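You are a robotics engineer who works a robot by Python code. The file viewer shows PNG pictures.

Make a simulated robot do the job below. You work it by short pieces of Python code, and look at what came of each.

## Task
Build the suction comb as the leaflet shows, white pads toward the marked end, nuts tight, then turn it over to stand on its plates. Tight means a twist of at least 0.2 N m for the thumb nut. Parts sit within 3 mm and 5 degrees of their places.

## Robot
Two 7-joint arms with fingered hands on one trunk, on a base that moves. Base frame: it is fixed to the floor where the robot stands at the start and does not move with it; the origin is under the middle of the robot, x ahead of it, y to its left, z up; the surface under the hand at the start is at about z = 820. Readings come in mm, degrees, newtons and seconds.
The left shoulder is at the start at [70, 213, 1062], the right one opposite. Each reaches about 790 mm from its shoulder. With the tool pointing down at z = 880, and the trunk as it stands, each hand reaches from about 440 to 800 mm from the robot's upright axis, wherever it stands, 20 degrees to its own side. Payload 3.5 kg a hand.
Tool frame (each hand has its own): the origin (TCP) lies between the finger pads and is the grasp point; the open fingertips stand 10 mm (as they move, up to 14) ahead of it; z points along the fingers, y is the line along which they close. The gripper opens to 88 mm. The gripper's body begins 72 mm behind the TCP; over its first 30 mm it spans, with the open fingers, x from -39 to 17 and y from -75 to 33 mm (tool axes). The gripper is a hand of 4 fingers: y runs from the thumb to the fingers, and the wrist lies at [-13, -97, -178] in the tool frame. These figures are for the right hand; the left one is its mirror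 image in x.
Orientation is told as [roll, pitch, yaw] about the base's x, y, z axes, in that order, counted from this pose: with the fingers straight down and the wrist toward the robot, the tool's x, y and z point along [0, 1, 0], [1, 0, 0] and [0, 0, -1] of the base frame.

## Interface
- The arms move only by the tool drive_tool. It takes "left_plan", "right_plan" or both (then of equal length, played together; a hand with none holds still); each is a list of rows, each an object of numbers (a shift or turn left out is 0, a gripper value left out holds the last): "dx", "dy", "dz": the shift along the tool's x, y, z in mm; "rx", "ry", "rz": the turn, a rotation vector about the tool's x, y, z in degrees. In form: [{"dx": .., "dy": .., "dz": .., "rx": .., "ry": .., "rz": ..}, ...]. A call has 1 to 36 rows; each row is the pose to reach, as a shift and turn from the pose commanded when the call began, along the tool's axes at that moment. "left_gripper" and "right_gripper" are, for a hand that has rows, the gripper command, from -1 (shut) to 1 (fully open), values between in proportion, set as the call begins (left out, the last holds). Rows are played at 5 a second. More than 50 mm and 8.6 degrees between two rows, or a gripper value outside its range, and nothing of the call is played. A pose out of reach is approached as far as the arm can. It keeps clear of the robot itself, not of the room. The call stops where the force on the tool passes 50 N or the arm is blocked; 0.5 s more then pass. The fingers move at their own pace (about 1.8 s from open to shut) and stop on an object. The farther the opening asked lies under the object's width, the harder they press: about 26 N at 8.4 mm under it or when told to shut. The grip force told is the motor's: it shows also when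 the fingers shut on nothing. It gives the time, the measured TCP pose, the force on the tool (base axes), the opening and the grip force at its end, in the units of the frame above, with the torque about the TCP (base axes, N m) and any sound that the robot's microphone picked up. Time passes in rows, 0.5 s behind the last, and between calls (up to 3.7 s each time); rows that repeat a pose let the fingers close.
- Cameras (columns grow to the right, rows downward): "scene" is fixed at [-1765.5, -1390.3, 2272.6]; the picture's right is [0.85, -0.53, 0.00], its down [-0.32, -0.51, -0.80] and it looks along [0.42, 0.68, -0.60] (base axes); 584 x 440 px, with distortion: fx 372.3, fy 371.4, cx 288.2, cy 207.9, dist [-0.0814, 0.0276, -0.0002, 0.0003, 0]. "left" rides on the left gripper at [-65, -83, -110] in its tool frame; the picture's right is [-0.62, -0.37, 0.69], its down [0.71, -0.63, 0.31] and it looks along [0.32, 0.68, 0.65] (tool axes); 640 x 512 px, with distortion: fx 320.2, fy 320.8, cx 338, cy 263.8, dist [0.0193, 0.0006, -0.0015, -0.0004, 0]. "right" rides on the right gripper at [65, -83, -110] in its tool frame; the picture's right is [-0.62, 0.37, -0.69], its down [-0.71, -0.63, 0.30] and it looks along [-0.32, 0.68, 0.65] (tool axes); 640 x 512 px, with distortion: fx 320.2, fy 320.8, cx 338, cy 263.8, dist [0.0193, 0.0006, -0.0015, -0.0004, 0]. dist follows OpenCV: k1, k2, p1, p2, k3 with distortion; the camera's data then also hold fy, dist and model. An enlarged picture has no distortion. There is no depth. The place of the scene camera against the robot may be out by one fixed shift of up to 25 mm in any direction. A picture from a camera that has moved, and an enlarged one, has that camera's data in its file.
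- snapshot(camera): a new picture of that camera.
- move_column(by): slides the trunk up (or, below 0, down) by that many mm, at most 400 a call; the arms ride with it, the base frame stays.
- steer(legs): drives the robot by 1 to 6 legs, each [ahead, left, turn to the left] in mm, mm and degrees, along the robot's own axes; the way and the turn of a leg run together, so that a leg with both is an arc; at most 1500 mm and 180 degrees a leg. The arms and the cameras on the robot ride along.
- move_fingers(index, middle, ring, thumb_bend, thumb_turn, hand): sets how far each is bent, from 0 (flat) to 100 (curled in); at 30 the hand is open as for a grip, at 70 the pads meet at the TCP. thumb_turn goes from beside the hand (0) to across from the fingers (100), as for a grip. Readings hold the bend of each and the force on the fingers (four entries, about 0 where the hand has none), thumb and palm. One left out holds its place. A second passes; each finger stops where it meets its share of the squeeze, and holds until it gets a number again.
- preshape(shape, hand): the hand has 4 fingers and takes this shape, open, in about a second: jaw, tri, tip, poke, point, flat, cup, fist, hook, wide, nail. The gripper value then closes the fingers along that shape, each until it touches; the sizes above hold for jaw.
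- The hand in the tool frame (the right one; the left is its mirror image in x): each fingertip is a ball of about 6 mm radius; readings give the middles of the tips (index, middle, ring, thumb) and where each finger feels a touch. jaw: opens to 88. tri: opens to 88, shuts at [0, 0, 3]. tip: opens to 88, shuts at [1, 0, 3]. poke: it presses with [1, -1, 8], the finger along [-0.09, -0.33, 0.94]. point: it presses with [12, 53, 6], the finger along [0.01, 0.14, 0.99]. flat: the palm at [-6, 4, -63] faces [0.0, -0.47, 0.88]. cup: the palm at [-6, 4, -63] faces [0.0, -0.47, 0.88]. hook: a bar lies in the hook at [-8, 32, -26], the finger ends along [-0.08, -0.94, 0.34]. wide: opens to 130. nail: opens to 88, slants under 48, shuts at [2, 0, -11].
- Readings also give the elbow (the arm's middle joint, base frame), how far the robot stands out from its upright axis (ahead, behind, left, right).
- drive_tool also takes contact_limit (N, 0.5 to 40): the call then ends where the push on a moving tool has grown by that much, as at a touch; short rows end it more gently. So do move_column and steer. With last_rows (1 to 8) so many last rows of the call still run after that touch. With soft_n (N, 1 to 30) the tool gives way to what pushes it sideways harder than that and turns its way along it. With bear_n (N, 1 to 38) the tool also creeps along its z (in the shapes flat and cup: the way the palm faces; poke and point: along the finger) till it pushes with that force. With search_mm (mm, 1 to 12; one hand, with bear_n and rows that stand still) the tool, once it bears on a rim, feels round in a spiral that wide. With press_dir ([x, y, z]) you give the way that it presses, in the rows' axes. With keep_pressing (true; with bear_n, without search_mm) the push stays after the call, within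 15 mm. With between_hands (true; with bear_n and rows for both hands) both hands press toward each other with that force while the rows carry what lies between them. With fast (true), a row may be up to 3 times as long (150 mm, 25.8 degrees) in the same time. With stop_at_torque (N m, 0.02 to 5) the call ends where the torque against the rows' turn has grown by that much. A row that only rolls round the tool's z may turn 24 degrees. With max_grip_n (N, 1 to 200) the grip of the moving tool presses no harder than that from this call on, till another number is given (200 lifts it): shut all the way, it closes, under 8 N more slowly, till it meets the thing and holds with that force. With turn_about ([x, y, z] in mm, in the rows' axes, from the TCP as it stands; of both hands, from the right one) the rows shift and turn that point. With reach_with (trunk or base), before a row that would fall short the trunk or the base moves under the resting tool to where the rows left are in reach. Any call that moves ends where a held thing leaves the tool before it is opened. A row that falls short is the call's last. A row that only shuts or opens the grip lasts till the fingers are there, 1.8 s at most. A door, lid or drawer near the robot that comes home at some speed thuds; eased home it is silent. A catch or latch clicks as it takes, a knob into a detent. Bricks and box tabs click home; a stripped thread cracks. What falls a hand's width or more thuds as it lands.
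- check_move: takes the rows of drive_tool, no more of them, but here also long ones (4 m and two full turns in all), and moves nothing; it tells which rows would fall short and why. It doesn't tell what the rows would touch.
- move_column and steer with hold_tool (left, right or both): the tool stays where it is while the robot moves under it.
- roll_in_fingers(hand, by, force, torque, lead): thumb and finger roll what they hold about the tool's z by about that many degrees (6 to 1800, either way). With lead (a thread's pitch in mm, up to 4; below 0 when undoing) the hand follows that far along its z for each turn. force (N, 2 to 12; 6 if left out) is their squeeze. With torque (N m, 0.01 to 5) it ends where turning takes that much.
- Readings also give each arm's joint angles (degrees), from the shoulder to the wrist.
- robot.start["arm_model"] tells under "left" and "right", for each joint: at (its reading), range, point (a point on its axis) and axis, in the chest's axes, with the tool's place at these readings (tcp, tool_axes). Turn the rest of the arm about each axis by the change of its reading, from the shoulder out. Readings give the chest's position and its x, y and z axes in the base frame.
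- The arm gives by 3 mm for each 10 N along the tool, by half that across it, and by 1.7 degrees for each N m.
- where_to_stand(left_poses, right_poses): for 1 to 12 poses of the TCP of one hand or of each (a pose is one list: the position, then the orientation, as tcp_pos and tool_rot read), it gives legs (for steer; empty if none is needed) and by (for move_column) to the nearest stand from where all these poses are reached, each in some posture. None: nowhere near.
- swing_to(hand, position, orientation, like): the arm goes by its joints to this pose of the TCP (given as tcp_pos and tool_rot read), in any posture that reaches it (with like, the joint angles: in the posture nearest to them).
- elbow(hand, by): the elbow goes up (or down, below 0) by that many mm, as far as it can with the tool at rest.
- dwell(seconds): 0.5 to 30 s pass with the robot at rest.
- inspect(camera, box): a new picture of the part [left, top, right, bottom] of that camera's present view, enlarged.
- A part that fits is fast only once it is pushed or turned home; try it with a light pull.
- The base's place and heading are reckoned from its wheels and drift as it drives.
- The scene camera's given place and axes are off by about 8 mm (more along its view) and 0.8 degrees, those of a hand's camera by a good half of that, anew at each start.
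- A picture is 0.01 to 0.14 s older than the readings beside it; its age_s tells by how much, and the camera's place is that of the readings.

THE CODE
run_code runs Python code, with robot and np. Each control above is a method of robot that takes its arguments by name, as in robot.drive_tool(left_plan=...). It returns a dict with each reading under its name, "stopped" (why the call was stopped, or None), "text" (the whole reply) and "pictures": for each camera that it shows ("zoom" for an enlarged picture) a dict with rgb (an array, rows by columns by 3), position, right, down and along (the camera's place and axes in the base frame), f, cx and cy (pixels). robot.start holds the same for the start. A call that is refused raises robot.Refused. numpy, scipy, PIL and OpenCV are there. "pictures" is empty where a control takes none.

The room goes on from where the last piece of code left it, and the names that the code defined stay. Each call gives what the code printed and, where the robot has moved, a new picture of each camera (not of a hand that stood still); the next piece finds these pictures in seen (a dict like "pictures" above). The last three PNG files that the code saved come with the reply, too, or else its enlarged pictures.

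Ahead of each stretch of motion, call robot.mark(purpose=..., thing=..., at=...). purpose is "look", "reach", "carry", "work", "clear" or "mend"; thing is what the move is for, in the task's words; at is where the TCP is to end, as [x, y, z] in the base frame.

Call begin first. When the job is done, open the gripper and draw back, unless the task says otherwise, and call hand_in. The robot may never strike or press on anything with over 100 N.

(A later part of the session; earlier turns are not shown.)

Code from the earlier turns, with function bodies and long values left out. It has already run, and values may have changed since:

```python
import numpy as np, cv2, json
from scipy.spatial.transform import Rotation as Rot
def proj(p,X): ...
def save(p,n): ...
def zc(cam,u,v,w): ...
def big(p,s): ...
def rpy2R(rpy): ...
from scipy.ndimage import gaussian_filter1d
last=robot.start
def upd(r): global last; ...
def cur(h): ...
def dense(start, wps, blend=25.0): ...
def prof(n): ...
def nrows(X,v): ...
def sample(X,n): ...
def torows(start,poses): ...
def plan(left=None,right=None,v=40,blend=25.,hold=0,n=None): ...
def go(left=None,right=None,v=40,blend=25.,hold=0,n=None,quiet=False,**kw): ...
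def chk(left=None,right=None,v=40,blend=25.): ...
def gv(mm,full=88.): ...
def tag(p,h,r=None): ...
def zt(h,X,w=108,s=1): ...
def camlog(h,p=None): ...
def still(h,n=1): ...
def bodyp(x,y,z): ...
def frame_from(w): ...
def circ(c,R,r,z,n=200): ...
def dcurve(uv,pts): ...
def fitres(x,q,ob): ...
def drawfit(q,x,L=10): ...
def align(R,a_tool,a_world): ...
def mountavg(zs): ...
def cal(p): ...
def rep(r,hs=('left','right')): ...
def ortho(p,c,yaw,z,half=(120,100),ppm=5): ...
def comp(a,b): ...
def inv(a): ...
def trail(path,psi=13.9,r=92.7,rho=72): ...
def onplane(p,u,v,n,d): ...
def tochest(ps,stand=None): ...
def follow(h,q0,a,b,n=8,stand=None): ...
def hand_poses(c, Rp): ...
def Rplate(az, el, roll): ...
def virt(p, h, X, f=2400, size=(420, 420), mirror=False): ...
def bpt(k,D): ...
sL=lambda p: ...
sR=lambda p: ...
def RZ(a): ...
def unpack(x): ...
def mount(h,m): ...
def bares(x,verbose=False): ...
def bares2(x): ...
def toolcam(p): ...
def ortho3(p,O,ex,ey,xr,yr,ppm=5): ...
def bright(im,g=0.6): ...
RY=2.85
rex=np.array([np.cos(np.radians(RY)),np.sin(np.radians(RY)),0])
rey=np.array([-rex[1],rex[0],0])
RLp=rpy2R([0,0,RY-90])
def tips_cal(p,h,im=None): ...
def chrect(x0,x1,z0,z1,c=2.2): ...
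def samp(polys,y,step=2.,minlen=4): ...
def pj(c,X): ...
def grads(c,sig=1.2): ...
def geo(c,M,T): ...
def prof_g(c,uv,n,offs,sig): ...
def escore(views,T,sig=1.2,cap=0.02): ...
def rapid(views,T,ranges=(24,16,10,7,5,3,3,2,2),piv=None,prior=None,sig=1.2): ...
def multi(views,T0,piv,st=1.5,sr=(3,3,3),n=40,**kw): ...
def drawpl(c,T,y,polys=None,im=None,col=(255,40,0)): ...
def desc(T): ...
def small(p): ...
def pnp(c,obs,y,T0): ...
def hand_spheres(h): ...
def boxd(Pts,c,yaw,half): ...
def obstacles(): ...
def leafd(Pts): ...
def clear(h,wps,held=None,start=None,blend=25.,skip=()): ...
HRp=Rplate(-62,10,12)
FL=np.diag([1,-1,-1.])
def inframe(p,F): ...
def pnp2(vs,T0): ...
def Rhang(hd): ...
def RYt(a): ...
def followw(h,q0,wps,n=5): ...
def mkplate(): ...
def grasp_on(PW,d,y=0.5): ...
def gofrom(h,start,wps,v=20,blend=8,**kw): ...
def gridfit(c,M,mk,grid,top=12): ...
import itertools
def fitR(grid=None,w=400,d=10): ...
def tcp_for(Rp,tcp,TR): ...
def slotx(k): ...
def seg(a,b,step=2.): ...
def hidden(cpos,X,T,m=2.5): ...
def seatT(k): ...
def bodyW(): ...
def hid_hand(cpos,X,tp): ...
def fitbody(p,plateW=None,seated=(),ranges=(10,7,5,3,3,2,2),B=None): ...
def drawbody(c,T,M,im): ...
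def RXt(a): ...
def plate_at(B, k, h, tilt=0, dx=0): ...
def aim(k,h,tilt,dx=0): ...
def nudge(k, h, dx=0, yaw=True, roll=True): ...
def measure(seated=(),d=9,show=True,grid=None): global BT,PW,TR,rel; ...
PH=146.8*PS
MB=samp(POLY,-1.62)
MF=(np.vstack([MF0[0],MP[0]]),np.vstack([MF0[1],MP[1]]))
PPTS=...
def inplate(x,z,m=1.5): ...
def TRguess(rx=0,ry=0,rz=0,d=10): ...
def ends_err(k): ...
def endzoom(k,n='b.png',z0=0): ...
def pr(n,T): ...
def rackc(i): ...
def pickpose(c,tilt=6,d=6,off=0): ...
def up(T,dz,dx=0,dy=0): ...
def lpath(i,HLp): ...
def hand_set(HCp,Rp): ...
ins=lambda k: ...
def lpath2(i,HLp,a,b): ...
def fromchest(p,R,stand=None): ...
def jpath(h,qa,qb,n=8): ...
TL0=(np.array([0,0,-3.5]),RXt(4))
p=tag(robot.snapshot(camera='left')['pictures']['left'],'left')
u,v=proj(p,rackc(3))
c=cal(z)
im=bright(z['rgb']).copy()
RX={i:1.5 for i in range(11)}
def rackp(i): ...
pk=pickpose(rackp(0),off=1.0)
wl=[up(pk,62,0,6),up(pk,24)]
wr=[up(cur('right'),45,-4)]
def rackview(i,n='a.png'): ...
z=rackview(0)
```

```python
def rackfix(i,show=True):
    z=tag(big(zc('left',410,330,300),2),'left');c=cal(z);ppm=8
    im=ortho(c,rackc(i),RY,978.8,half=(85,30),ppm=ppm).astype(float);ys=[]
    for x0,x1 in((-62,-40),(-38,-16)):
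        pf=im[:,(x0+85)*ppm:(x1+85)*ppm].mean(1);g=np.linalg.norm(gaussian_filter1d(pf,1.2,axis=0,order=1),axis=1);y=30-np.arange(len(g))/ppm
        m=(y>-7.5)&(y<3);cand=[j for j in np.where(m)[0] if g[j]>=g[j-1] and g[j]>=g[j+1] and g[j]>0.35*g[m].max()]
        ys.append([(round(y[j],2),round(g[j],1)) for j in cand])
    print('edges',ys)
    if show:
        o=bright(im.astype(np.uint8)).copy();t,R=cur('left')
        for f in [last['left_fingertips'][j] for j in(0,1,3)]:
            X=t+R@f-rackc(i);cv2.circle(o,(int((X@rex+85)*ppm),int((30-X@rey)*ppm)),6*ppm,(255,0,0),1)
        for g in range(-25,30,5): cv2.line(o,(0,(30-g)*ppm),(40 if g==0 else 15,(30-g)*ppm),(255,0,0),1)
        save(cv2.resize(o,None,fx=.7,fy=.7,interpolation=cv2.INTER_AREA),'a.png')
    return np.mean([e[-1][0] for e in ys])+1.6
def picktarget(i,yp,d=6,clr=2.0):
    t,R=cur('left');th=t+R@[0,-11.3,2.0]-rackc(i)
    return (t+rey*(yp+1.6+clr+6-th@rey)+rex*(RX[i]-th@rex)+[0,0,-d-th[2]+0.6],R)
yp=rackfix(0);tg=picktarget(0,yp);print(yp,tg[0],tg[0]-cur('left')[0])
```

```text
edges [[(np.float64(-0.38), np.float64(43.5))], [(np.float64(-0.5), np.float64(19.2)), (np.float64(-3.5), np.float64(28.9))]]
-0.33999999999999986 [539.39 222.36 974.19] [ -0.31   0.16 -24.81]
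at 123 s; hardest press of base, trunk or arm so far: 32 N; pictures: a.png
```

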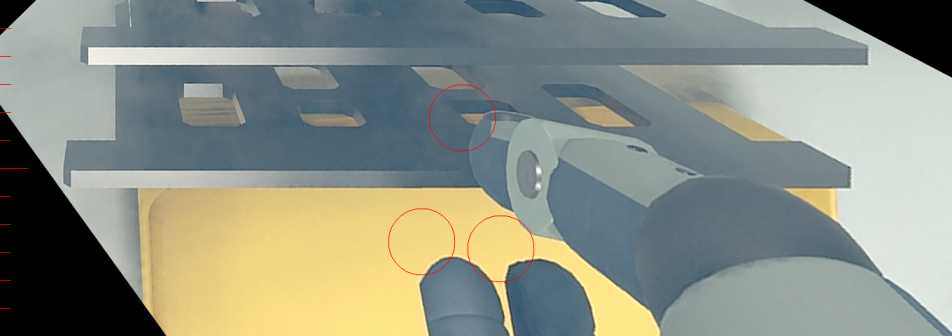

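```python
def rackfix(i,show=False):
    z=tag(big(zc('left',410,330,300),2),'left');c=cal(z);ppm=8
    im=ortho(c,rackc(i),RY,978.8,half=(85,30),ppm=ppm).astype(float);y=30-np.arange(im.shape[0])/ppm;S=0
    for x0 in range(-64,-14,8):
        pf=im[:,(x0+85)*ppm:(x0+93)*ppm].mean(1);g=np.sqrt(np.linalg.norm(gaussian_filter1d(pf,1.5,axis=0,order=1),axis=1))
        S=S+np.roll(g,12)+np.roll(g,-13)
    m=(y>-7)&(y<5);j=np.where(m)[0][S[m].argmax()];S2=S[m&(np.abs(y-y[j])>1.5)].max()
    print('rack plate y',round(y[j],2),'ratio',round(S[j]/S2,2))
    if show:
        o=bright(im.astype(np.uint8)).copy();t,R=cur('left')
        for f in [last['left_fingertips'][j_] for j_ in(0,1,3)]:
            X=t+R@f-rackc(i);cv2.circle(o,(int((X@rex+85)*ppm),int((30-X@rey)*ppm)),6*ppm,(255,0,0),1)
        cv2.line(o,(0,j),(80,j),(255,0,0),1)
        save(cv2.resize(o,None,fx=.6,fy=.6,interpolation=cv2.INTER_AREA),'a.png')
    return y[j]
yp=rackfix(0);assert -2.5<yp<-1.4
tg=picktarget(0,yp);print(tg[0]-cur('left')[0])
go(left=[up(tg,14),tg],n=5,blend=0,contact_limit=4)
print(last.get('left_touch'),last['left_finger forces'])
z=tag(big(zc('left',385,315,170),1.5),'left');save(bright(z['rgb']),'b.png');rackfix(0,True)
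```

```text
rack plate y -1.88 ratio 1.8
[ -0.24  -1.37 -24.81]
t 124.9 stopped: None 
  left [539.3, 221.2, 972.6] [-0.1, 6.1, -87.4] F [-0.4, 0.1, -0.7] T [0.02, 0.04, 0.01] op 11.1 gf 0.1 q [126, -13, 37, 111, -8, -13, -81]
  >> ['hardest press of base, trunk or arm so far: 32 N']
None [0.0, 0.0, 0.0, 0.0, 0.1, 0.1]
rack plate y -0.12 ratio 1.7
at 125 s; hardest press of base, trunk or arm so far: 32 N; pictures: scene, left, b.png, a.png
```

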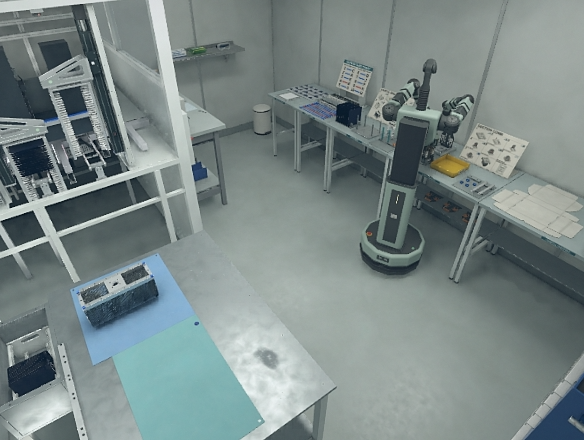

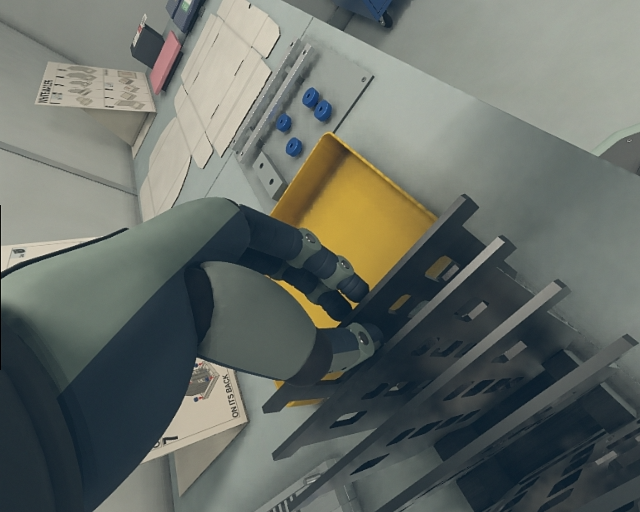

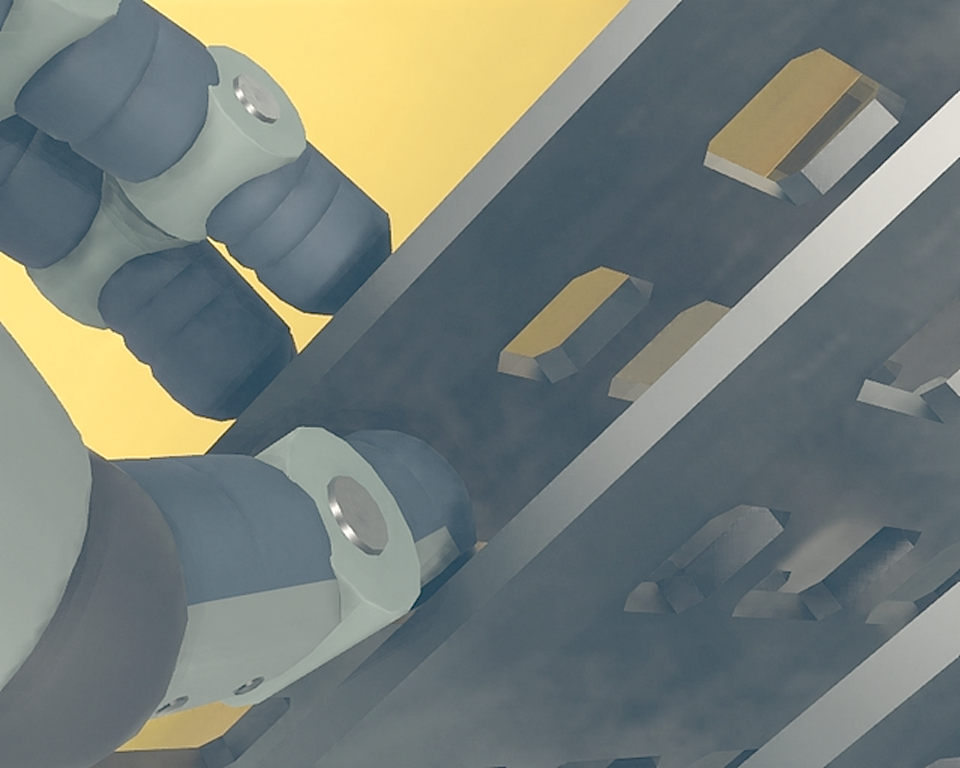

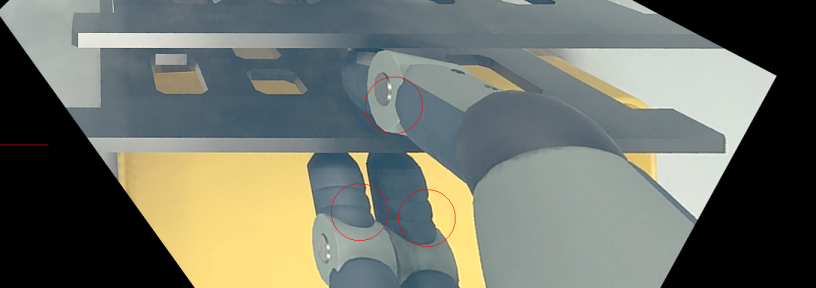

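```python
r=upd(robot.drive_tool(**still('left',1),left_gripper=-1,max_grip_n=12));rep(r,['left']);print(r.get('left_touch'),r['left_finger forces'],r['left_fingertips'])
def lcarry(HLp,c=None):
    c=cur('left')[0] if c is None else c;R0=cur('left')[1]
    m=lambda s,z,dx=0,dy=0:np.array([c[0]+(HLp[0][0]-c[0])*s+dx,c[1]+(HLp[0][1]-c[1])*s+dy,z])
    return [(c+[0,0,14],R0),(c+[0,-1,45],RLp@RXt(-4)),(c+[2,-4,75],RLp@RXt(-6)),(m(0,1120,25,-12),rpy2R([12,-15,-94])),(m(.25,1175,40,-10),rpy2R([42,-22,-110])),(m(.6,1220,35),rpy2R([74,-21,-125])),HLp]
PWh,HLp,Ht,Hpre=hand_set(np.array([639.,426,1250]),HRp);Hpre=(Ht[0]+HRp[:,2]*70,Ht[1])
wl=lcarry(HLp);wr=[(np.array([835.,315,1130]),rpy2R([30,-3,18])),Hpre]
q=np.array(last['left_joint angles'])
for a,b in zip([cur('left')]+wl[:-1],wl):
    q,tr,mm,er=follow('left',q,a,b,6);print('   ',q.round(),round(tr),round(mm),round(er,1))
chk(left=wl,right=wr,v=36,blend=20)
def pair_clear(wl,wr,TL=None,TRh=None,v=36,blend=20):
    XL=dense(cur('left'),wl,blend);XR=dense(cur('right'),wr,blend);n=max(nrows(XL,v),nrows(XR,v));SL,rL=hand_spheres('left');SR,rR=hand_spheres('right');o=[]
    for a,b in zip(sample(XL,n),sample(XR,n)):
        A=a[0]+SL@a[1].T;B=b[0]+SR@b[1].T;ra,rb=rL,rR
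        if TL is not None: T=comp(a,TL);A=np.vstack([A,T[0]+PPTS@T[1].T]);ra=np.r_[rL,np.full(len(PPTS),2)]
        if TRh is not None: T=comp(b,TRh);B=np.vstack([B,T[0]+PPTS@T[1].T]);rb=np.r_[rR,np.full(len(PPTS),2)]
        o.append(int((np.linalg.norm(A[:,None]-B[None],axis=2)-ra[:,None]-rb[None]).min()))
    return o
print(pair_clear(wl,wr,TL0));NR=10;print(clear('right',wr))
```

```text
t 126.2 stopped: None 
  left [539.4, 221.2, 972.6] [-0.1, 6.1, -87.4] F [0.0, -0.2, 0.1] T [0.0, 0.03, 0.0] op 1.3 gf 11.8 q [125, -13, 37, 111, -8, -13, -81]
  >> ['hardest press of base, trunk or arm so far: 32 N']
[[-6.8, 0.5, 2.9], [8.2, 0.5, 3.4], None, [1.2, -2.1, 0.8]] [5.4, 5.1, 0.0, 0.0, 10.3, 0.0] [[-7.1, 5.1, 3.2], [7.5, 4.3, 2.5], [21.5, -5.7, -49.9], [0.4, -6.1, 2.3]]
    [106.   5.  65. 110.  32. -13. -96.] 40 20 0.0
    [106.  13.  67. 113.  25. -16. -99.] 9 29 0.0
    [109.  14.  68. 113.  23. -19. -96.] 4 31 0.0
    [ 114.   20.   70.  115.   14.  -22. -101.] 9 29 0.0
    [ 118.   35.   57.  117.  -10.  -28. -125.] 27 26 0.0
    [ 120.   41.   35.  107.  -50.  -42. -137.] 40 27 0.0
    [  96.   54.   57.   94.  -63.  -60. -147.] 28 21 0.0
rows 21
every row is in reach
left fingertips at the last pose, as now bent (base frame): [[579.0, 458.0, 1234.0], [578.0, 462.0, 1248.0], [545.0, 505.0, 1249.0], [585.0, 469.0, 1238.0]]
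right fingertips at the last pose, as now bent (base frame): [[760.0, 366.0, 1278.0], [761.0, 361.0, 1264.0], [789.0, 312.0, 1264.0], [742.0, 335.0, 1278.0]]
[91, 96, 108, 114, 119, 120, 117, 119, 118, 113, 108, 92, 79, 73, 59, 46, 40, 41, 48, 51, 53]
{('hand', 'stack'): (31, 0.0, 0)}
at 126 s; hardest press of base, trunk or arm so far: 32 N; pictures: scene, left
```

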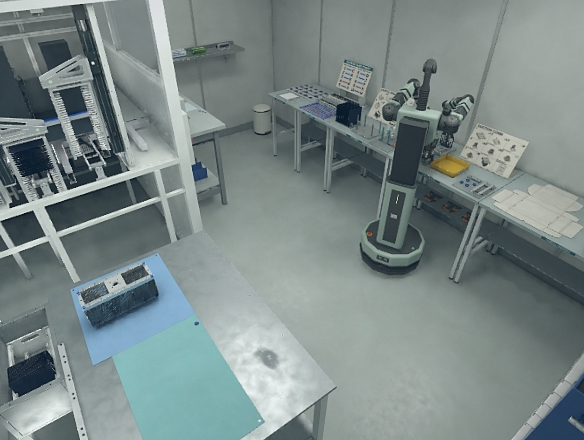

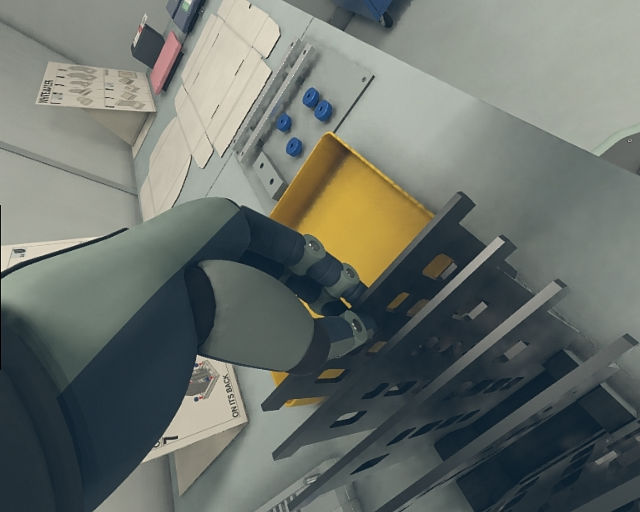

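```python
robot.mark(purpose='carry',thing='plate 2',at=HLp[0].round().tolist())
go(left=wl[:3],v=20,blend=10)
print(last.get('left_touch'),last['left_finger forces'])
def fitL(T0=None,show=None):
    p=tag(big(zc('left',400,340,380),2),'left');c=toolcam(p)
    mk=lambda rx,ry,rz,d:(np.array([0.5,0,2.8])-Rot.from_rotvec([rx,ry,rz],degrees=True).as_matrix()@[0,0,d],Rot.from_rotvec([rx,ry,rz],degrees=True).as_matrix())
    T,sc=gridfit(c,MB,mk,list(itertools.product(np.arange(-10,14,2),np.arange(-12,12.1,2),(-5,0,5),[7])),top=6)
    print('plate in left: rot',Rot.from_matrix(T[1]).as_rotvec(degrees=True).round(1),'root',T[0].round(1),'tip',(T[0]+T[1]@[0,0,PH]).round(1),sc)
    if show: save(cv2.resize(drawpl(c,T,-1.6),None,fx=.6,fy=.6,interpolation=cv2.INTER_AREA),show)
    return T,sc[0]
TL,s=fitL(show='a.png')
```

```text
t 128.2 stopped: None 
  left [541.8, 218.5, 1049.9] [-0.2, -5.7, -86.8] F [-0.3, -0.4, -0.9] T [-0.01, -0.01, -0.01] op 0.3 gf 11.9 q [130, -1, 40, 115, -15, -19, -82]
  >> ['hardest press of base, trunk or arm so far: 32 N']
[[-7.6, 0.8, 3.3], [8.8, 0.7, 2.3], None, [1.5, -2.2, 2.9]] [5.2, 4.8, 0.1, 0.0, 10.2, 0.0]
plate in left: rot [ 3.9  0.3 -1.2] root [ 2.2  0.8 -3.8] tip [  2.8  -9.2 145.1] [0.81, 0.81, 0.81, 0.81]
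at 128 s; hardest press of base, trunk or arm so far: 32 N; pictures: scene, left, a.png
```

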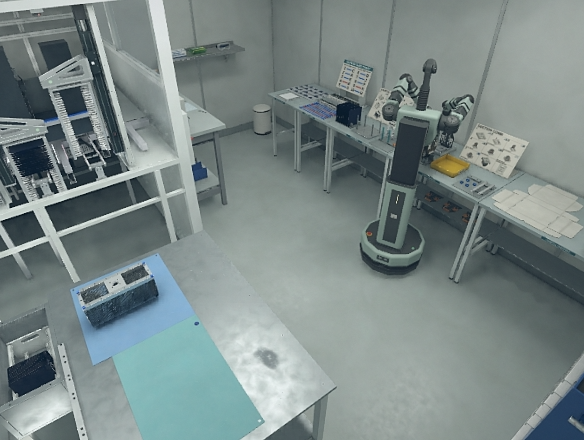

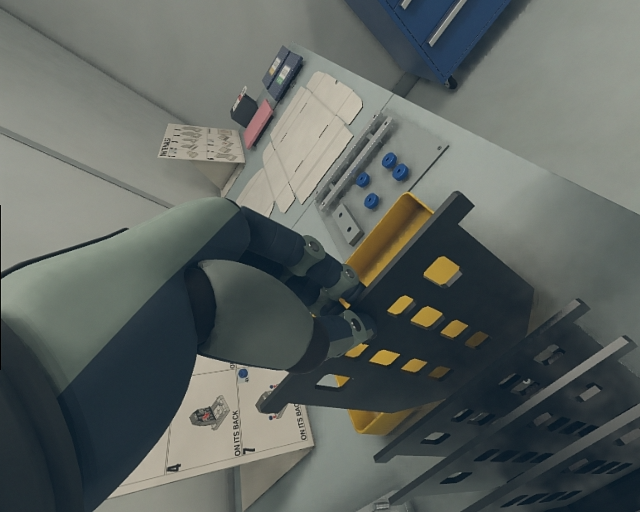

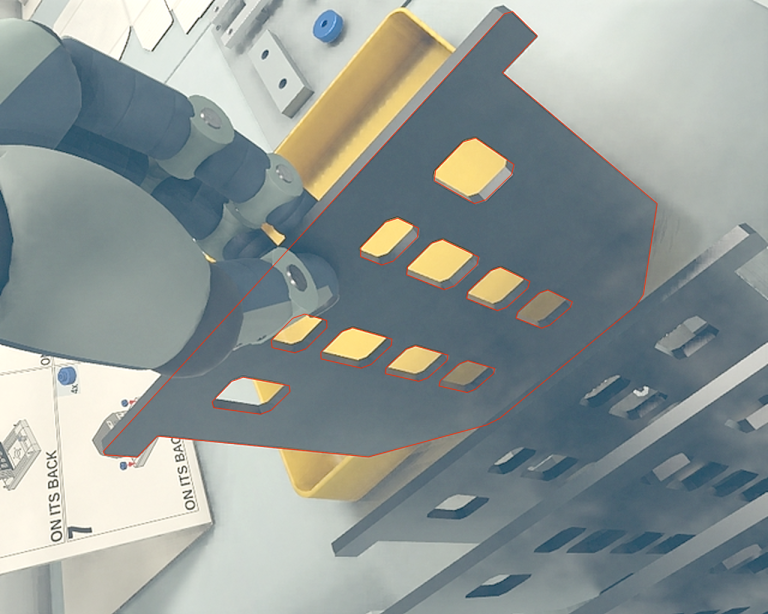

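```python
print(pair_clear(wl[3:],wr,TL))
go(left=wl[3:],right=wr,v=34,blend=20)
print(last.get('left_touch'),last['left_finger forces'])
TL,s=fitL(show='a.png')
```

```text
[93, 95, 98, 90, 88, 92, 99, 95, 95, 82, 74, 65, 53, 45, 43, 45, 48, 52, 53]
t 133.2 stopped: None 
  left [580.6, 466.3, 1236.3] [101.3, -11.3, -130.4] F [0.7, -0.1, -0.8] T [0.04, 0.03, -0.03] op 1.6 gf 12.1 q [100, 52, 48, 94, -71, -57, -144]
  right [753.5, 349.3, 1274.7] [79.7, 11.5, 53.5] F [-0.4, -0.7, -0.3] T [0.07, 0.02, 0.0] op 22.9 gf 0.0 q [107, 47, 76, 81, 10, -49, 3]
  >> ['hardest press of base, trunk or arm so far: 32 N']
[[-5.8, 1.6, 1.8], [7.6, 1.1, 2.3], None, [0.2, -1.6, 2.4]] [5.3, 5.0, 0.1, 0.0, 10.6, 0.1]
plate in left: rot [ 12.1 -12.3  -4.7] root [ 3.4  2.1 -3.4] tip [-29.3 -27.6 139.1] [0.89, 0.89, 0.89, 0.89]
at 133 s; hardest press of base, trunk or arm so far: 32 N; pictures: scene, right, left, a.png
```

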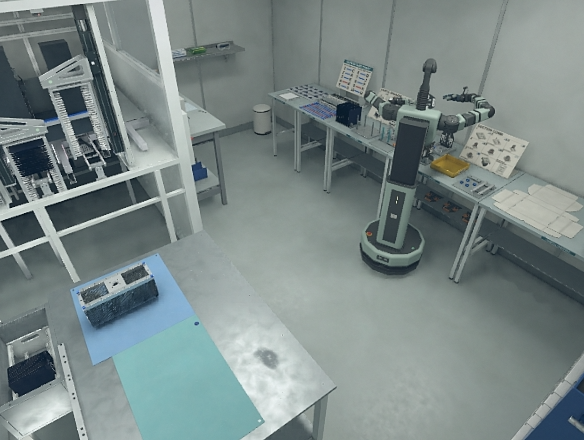

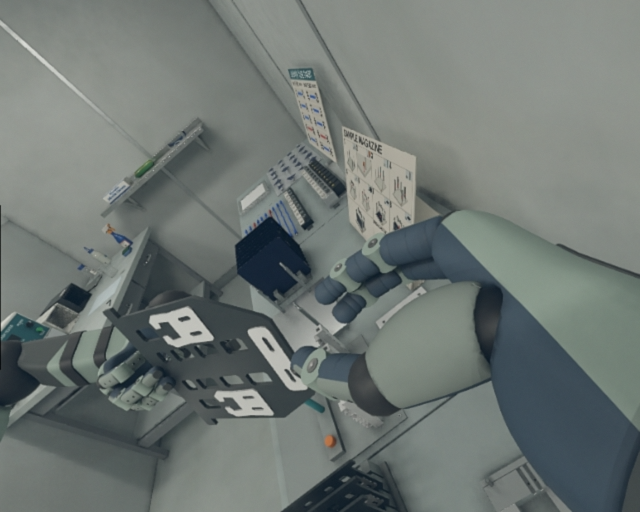

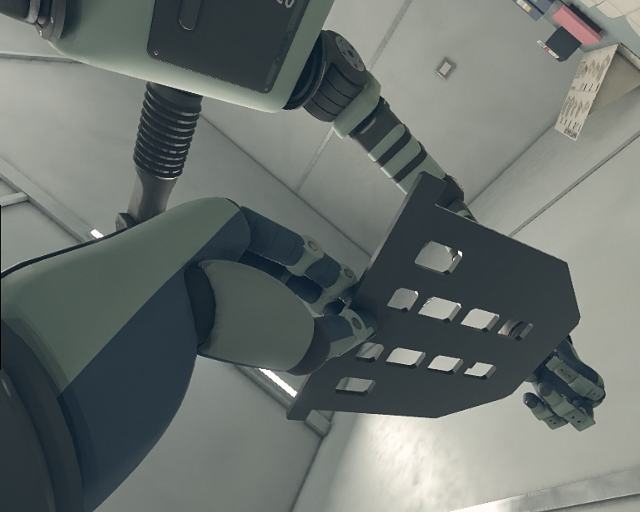

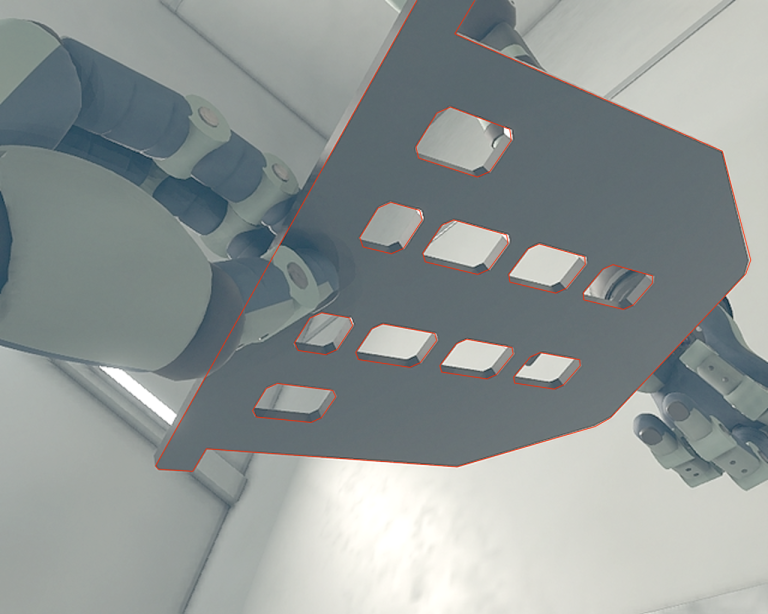

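```python
def fitRH(Tw,show=None):
    # plate (held by the left hand) seen by the right camera; returns world pose
    F=cur('right');T0=comp(inv(F),Tw);p0=robot.snapshot(camera='right')['pictures']['right'];uv=proj(p0,Tw[0]+PPTS@Tw[1].T)
    lo,hi=uv.min(0),uv.max(0);w=max(hi[0]-lo[0],(hi[1]-lo[1])*1.25)+50
    p=tag(big(zc('right',*(lo+hi)/2,min(w,600)),2),'right');c=toolcam(p)
    T,sc=gridfit(c,MF,lambda a,b,e:(T0[0]+[a,b,e],T0[1]),list(itertools.product(np.arange(-6,6.1,2),np.arange(-6,6.1,2),(-4,0,4))),top=6)
    print('tip in right tool',(T[0]+T[1]@[0,0,PH]).round(1),'vs left cam',(T0[0]+T0[1]@[0,0,PH]).round(1),'rot',Rot.from_matrix(T[1]@FL).as_rotvec(degrees=True).round(1),sc)
    if show: save(cv2.resize(drawpl(c,T,1.6),None,fx=.6,fy=.6,interpolation=cv2.INTER_AREA),show)
    return comp(F,T),sc[0]
PWl=comp(cur('left'),TL);PWr,s=fitRH(PWl,'a.png')
G=grasp_on(PWr,6.5);G=(G[0],G[1]@RXt(-4));pr('G',G)
wg=[(G[0]+PWr[1][:,2]*22,G[1]),G];chk(right=wg)
q,tr,mm,er=followw('right',np.array(last['right_joint angles']),[cur('right')]+wg);print(q.round(),tr,mm,er)
```

```text
tip in right tool [-30.6  18.6  71.9] vs left cam [-30.4  17.1  71.5] rot [ 8.2 12.2  4.8] [0.87, 0.87, 0.87, 0.87]
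G [ 704.  397. 1229.] [93. 17. 57.]
rows 4
every row is in reach
right fingertips at the last pose, as now bent (base frame): [[710.0, 412.0, 1231.0], [708.0, 409.0, 1218.0], [736.0, 360.0, 1209.0], [693.0, 382.0, 1235.0]]
[101.  42.  66.  86. -13. -40.  21.] 23.032629908171263 57.66670591287712 1.5497320932715244e-12
at 133 s; hardest press of base, trunk or arm so far: 32 N; pictures: scene, a.png
```

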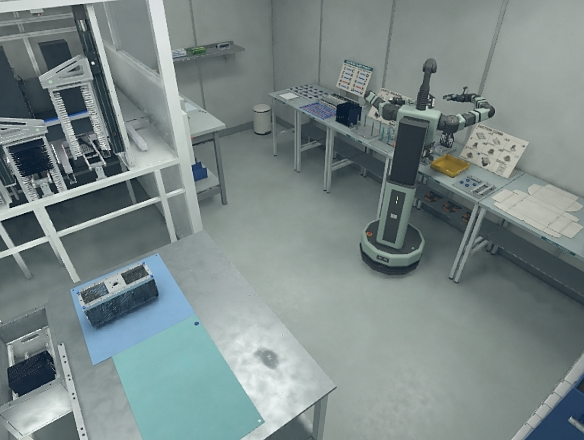

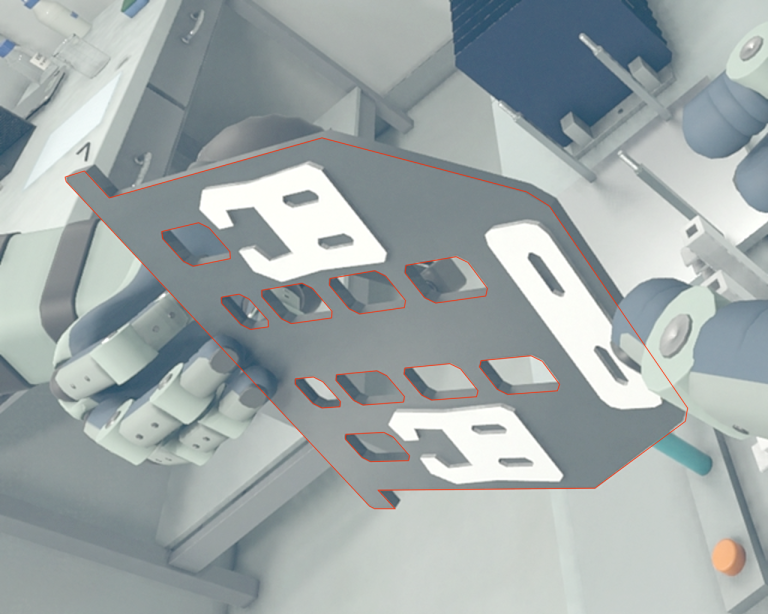

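```python
robot.mark(purpose='reach',thing='plate 2',at=G[0].round().tolist())
go(right=wg,v=20,blend=10)
PWr2,s=fitRH(PWr,'a.png');print(last['right_fingertips'])
```

```text
t 135.2 stopped: None 
  right [704.7, 395.2, 1229.3] [92.6, 17.2, 57.7] F [-0.4, -1.5, -0.7] T [0.01, 0.01, 0.0] op 22.9 gf 0.1 q [92, 45, 84, 88, 5, -40, 10]
  >> ['hardest press of base, trunk or arm so far: 32 N']
tip in right tool [ 0.5  5.8 -1.4] vs left cam [ 0.2  1.7 -1.4] rot [ 5.3 -0.1  2.2] [0.85, 0.85, 0.85, 0.85]
[[7.1, 17.0, 4.4], [-6.9, 17.2, 2.5], [-20.6, -5.7, -46.6], [1.0, -18.3, 1.9]]
at 135 s; hardest press of base, trunk or arm so far: 32 N; pictures: scene, right, a.png
```

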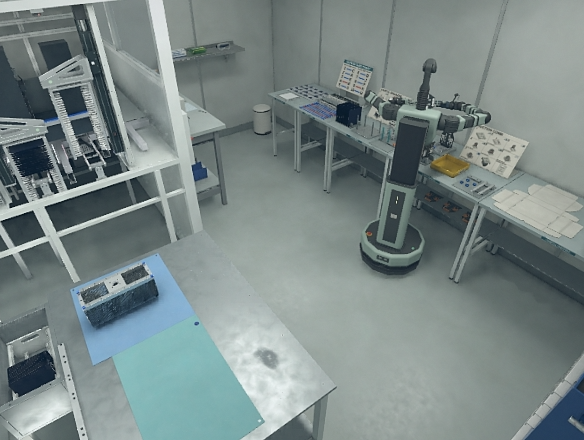

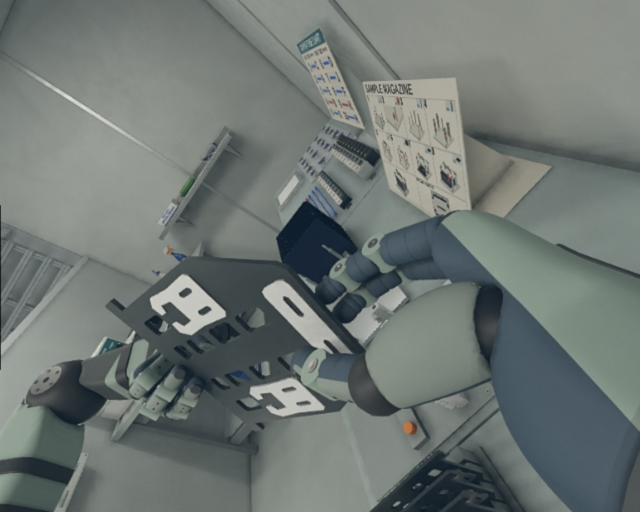

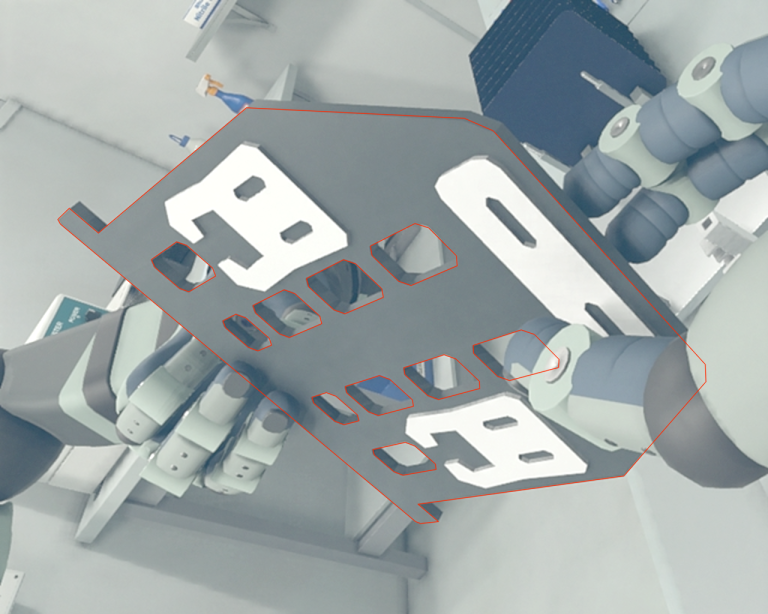

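```python
def tipin(T): return comp(inv(cur('right')),T)[0]+comp(inv(cur('right')),T)[1]@[0,0,PH]
e=tipin(PWr2)-[0,0.8,-3.3];t,R=cur('right')
go(right=[(t+R@e,R)],n=1,right_gripper=gv(14),quiet=True)
PWr2,s=fitRH(PWr2)
e=tipin(PWr2)-[0,0.8,-3.3];assert abs(e[2])<1.5 and abs(e[1])<4.5
r=upd(robot.drive_tool(**still('right',1),right_gripper=-1,max_grip_n=12));rep(r);print(r.get('right_touch'),r['right_finger forces'])
PWr2,s=fitRH(PWr2,'a.png')
```

```text
tip in right tool [ 1.7  1.6 -3.9] vs left cam [ 1.9  1.8 -4.9] rot [ 5.3 -0.2  2.1] [0.85, 0.85, 0.85, 0.85]
t 137.5 stopped: None 
  left [580.7, 466.4, 1236.4] [101.5, -11.3, -130.4] F [0.0, -0.1, -1.5] T [0.04, 0.07, 0.02] op 3.0 gf 12.0 q [100, 52, 48, 94, -71, -57, -144]
  right [703.3, 400.1, 1227.1] [92.7, 17.1, 57.7] F [-0.9, 0.2, -0.1] T [0.01, -0.01, -0.05] op 1.6 gf 12.0 q [92, 44, 84, 88, 5, -40, 10]
  >> ['hardest press of base, trunk or arm so far: 32 N']
[[7.2, 1.2, 3.1], [-8.2, 1.4, 1.6], None, [0.4, -1.7, 2.4]] [6.0, 4.7, 0.0, 0.2, 10.8, 0.0]
tip in right tool [ 6.   1.1 -4.1] vs left cam [ 1.5  1.7 -4.1] rot [ 5.  -1.7  1.2] [0.86, 0.86, 0.86, 0.86]
at 138 s; hardest press of base, trunk or arm so far: 32 N; pictures: scene, right, a.png
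```

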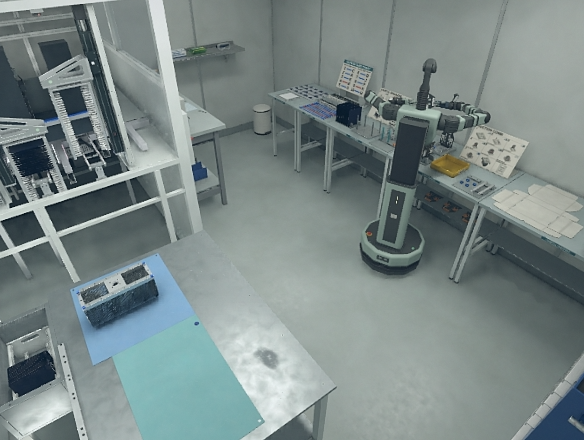

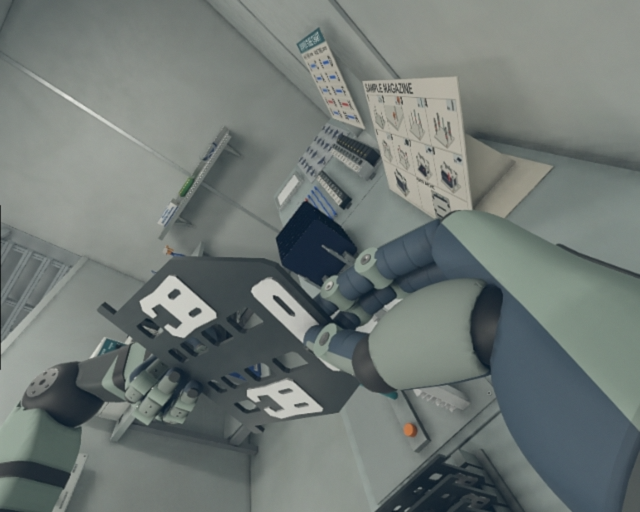

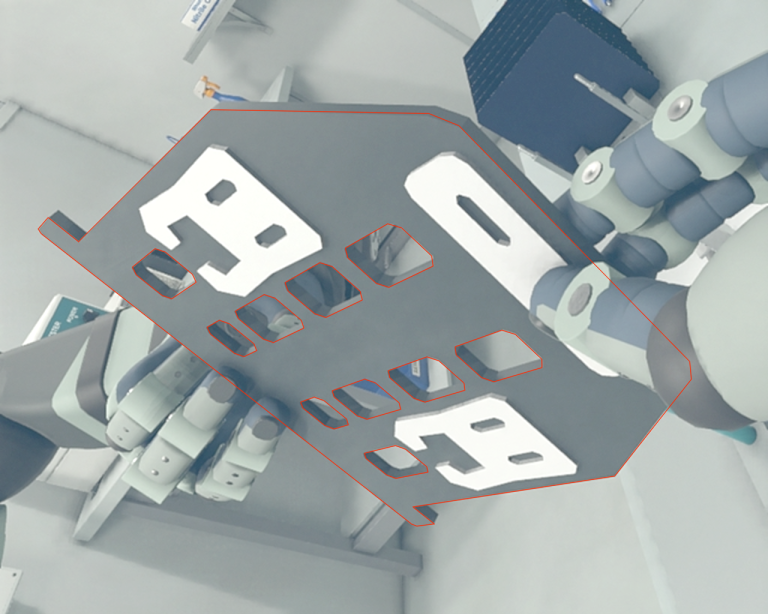

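```python
BT=bodyW();BT=(np.array([817.0,312.8,844.4]),RZ(-1.08));BODY=np.array([817.0,312.8,-1.08]);ZB=844.4
def plan_down(k,i,PWr):
    tp=tipin(PWr);Rm=Rot.from_rotvec([6.3,-4.5,1.2],degrees=True).as_matrix()@FL
    TRe=(np.array([tp[0]-1,0.8,tp[2]])-Rm@[0,0,PH],Rm);B=bodyW()
    fin=comp(plate_at(B,k,9,3.5,-2),inv(TRe));w1=comp(plate_at(B,k,55,3.5,-28),inv(TRe));t,R=cur('right')
    wr=[(t+PWr[1][:,2]*10,R),w1,fin]
    tl,Rl=cur('left');wl=[(tl-PWr[1][:,2]*28,Rl)]
    if i is not None:
        pk=pickpose(rackp(i)-rey*0.8,off=1.5);c=pk[0]
        wl+=[(np.array([c[0]+10,c[1]+.45*(466-c[1]),1150]),rpy2R([48,-8,-108])),up(pk,62,0,4),up(pk,22)]
    return wl,wr,TRe
NR=10;NB=1
wl,wr,TRe=plan_down(2,1,PWr2);[pr('r',w) for w in wr]
print(clear('right',wr,TRe,blend=20),clear('left',wl,blend=20));print(pair_clear(wl,wr,None,TRe,v=34));chk(left=wl,right=wr,v=34,blend=20)
for h,w in(('left',wl),('right',wr)):
    q,tr,mm,er=followw(h,np.array(last[h+'_joint angles']),[cur(h)]+w);print(q.round(),round(tr),round(mm),round(er,1))
```

```text
r [ 712.  395. 1227.] [93. 17. 58.]
r [ 823.  308. 1044.] [  4. -10.  -0.]
r [849. 308. 998.] [  4. -10.  -0.]
{('held', 'body'): (-19, 1.0, 2), ('held', 'stack'): (8, 1.0, 2), ('held', 'table'): (31, 1.0, 0), ('hand', 'stack'): (15, 1.0, 0)} {('hand', 'rack'): (5, 1.0, 0)}
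[0, 22, 37, 53, 63, 79, 99, 122, 147, 172, 179, 165, 152, 142, 132, 113, 95, 71, 57, 65, 73, 75]
rows 22
every row is in reach
left fingertips at the last pose, as now bent (base frame): [[537.0, 237.0, 992.0], [553.0, 239.0, 992.0], [563.0, 241.0, 1051.0], [543.0, 248.0, 995.0]]
right fingertips at the last pose, as now bent (base frame): [[855.0, 315.0, 997.0], [855.0, 300.0, 997.0], [835.0, 283.0, 1046.0], [844.0, 308.0, 996.0]]
[109.   8.  64. 111.  30. -16. -97.] 148 15 0.0
[113.   9.  39.  87.  52.  21.  18.] 96 26 0.0
at 138 s; hardest press of base, trunk or arm so far: 32 N; pictures: scene
```

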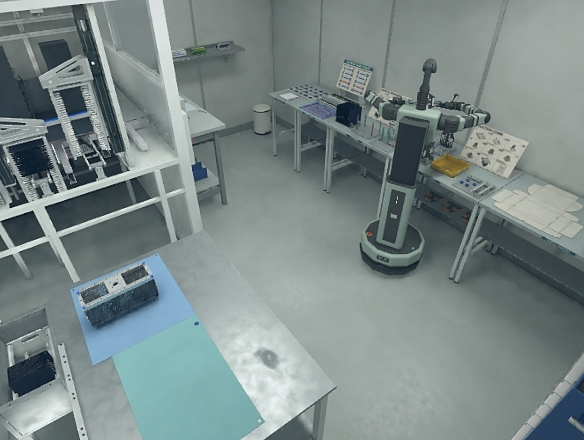

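```python
def go2(left=None,right=None,v=40,blend=25.,hold=0,pre=0,n=None,quiet=False,**kw):
    pl=plan(left,right,v,blend,hold,n)
    for k_ in pl: pl[k_]=[dict(dx=0,dy=0,dz=0)]*pre+pl[k_]
    r=upd(robot.drive_tool(**pl,**kw))
    if not quiet or r['stopped']: rep(r,[h for h,w in(('left',left),('right',right)) if w is not None])
    return r
robot.mark(purpose='carry',thing='plate 2',at=wr[-1][0].round().tolist())
go2(left=wl,right=wr,v=34,blend=20,pre=1,left_gripper=gv(11))
measure(seated=(1,),d=7);print(ends_err(2))
```

```text
t 144.0 stopped: None 
  left [542.1, 241.9, 995.5] [0.0, 6.2, -87.0] F [0.0, -0.7, 0.1] T [0.03, -0.01, -0.03] op 11.3 gf 0.1 q [126, -6, 41, 113, -2, -16, -84]
  right [850.1, 306.5, 997.4] [4.5, -9.6, -0.3] F [0.0, -0.9, -0.2] T [-0.02, -0.02, 0.03] op 0.4 gf 11.9 q [110, 12, 45, 87, 57, 25, 14]
  >> ['hardest press of base, trunk or arm so far: 32 N']
plate in right: rot [ 4.74 -6.45 -0.86] tip [ 6.6  0.4 -2.7] root [-10.2 -11.8 145. ] [0.87, 0.87, 0.87, 0.87]
 body [817.4 311.9 844.6] -1.03 0.93 | root in body [45.42 -3.5   7.48] rot [-1.99 -4.93  1.61]
[[ 0.83 -3.57  4.97]
 [ 4.55 -3.43 10.  ]]
at 144 s; hardest press of base, trunk or arm so far: 32 N; pictures: scene, right, left, a.png
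```

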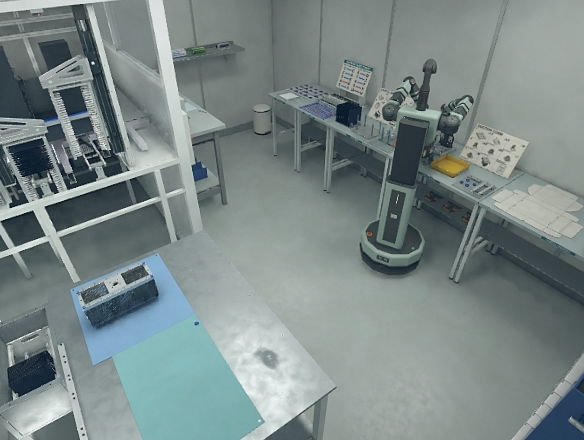

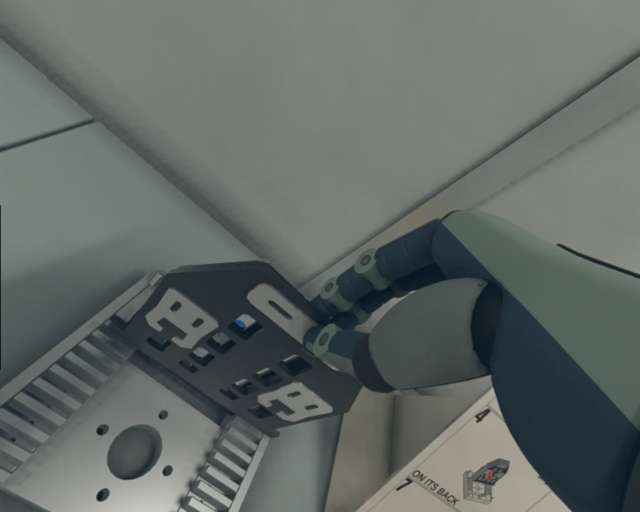

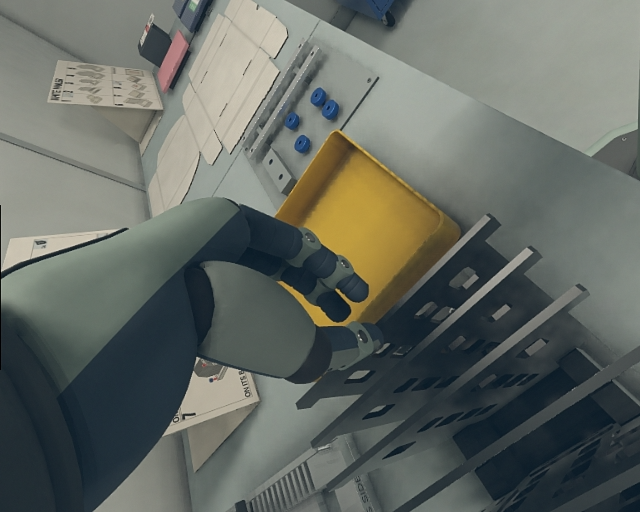

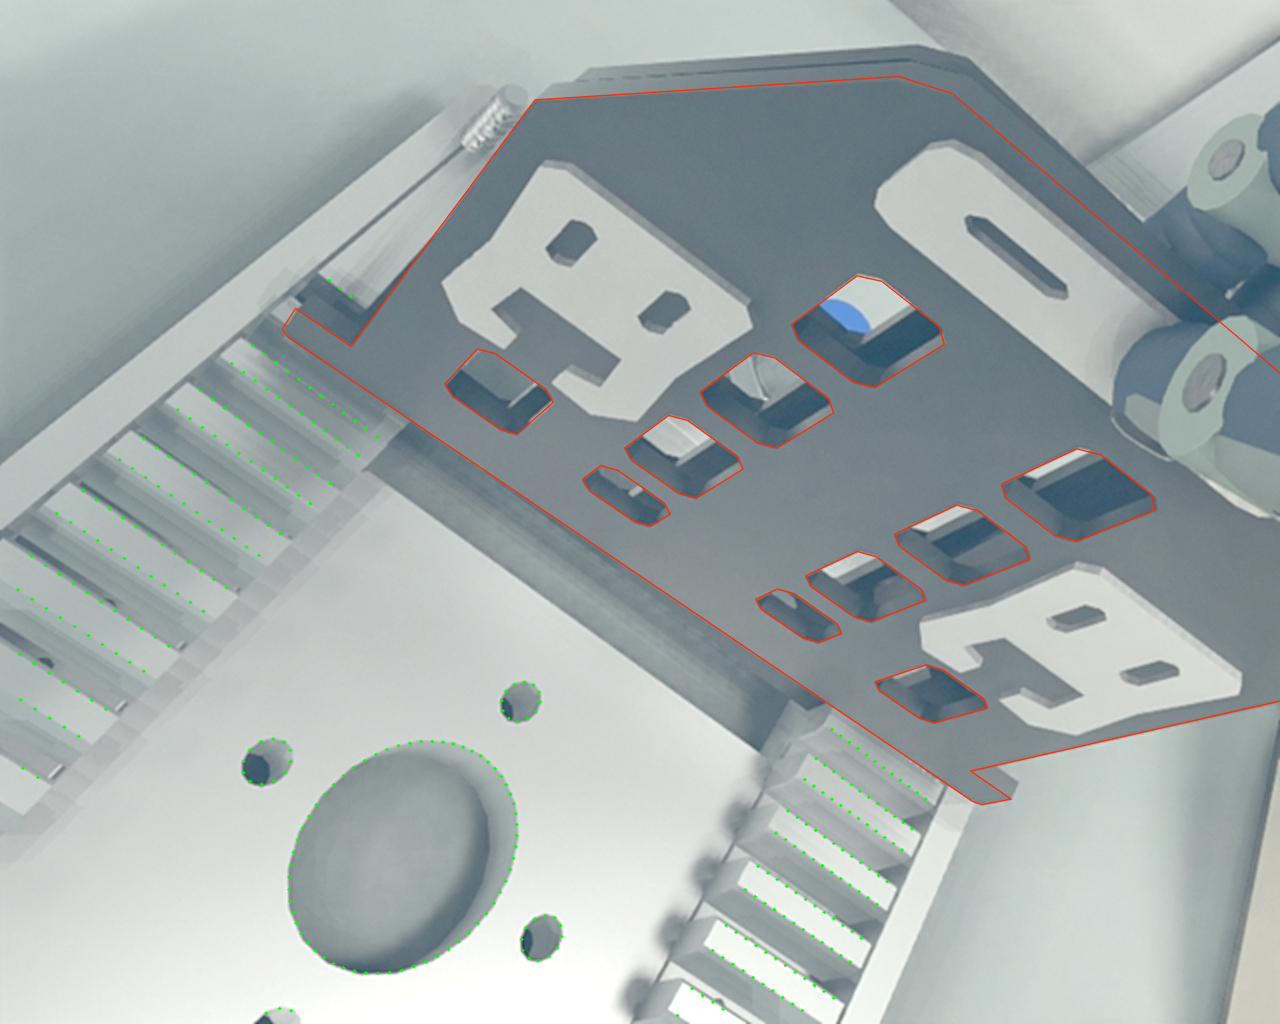

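```python
go(right=[nudge(2,2.5,0.1)],n=3,hold=1)
measure(seated=(1,),d=6.5,show=False);print(ends_err(2));endzoom(2)
```

```text
t 145.2 stopped: None 
  right [848.3, 307.2, 994.1] [6.3, -9.7, -2.1] F [0.1, 0.3, 0.6] T [-0.01, 0.07, -0.02] op 0.4 gf 11.3 q [110, 13, 45, 88, 57, 26, 17]
  >> ['hardest press of base, trunk or arm so far: 32 N']
plate in right: rot [ 5.05 -6.63 -1.4 ] tip [ 6.5  0.4 -2.7] root [-10.9 -12.5 145. ] [0.89, 0.89, 0.89, 0.89]
 body [817.8 313.5 845.1] -1.12 0.91 | root in body [42.86 -0.87  3.75] rot [-0.5  -4.74  0.66]
[[-0.65 -0.88  3.11]
 [ 0.92 -0.87  4.39]]
at 145 s; hardest press of base, trunk or arm so far: 32 N; pictures: scene, right, a.png, b.png
```

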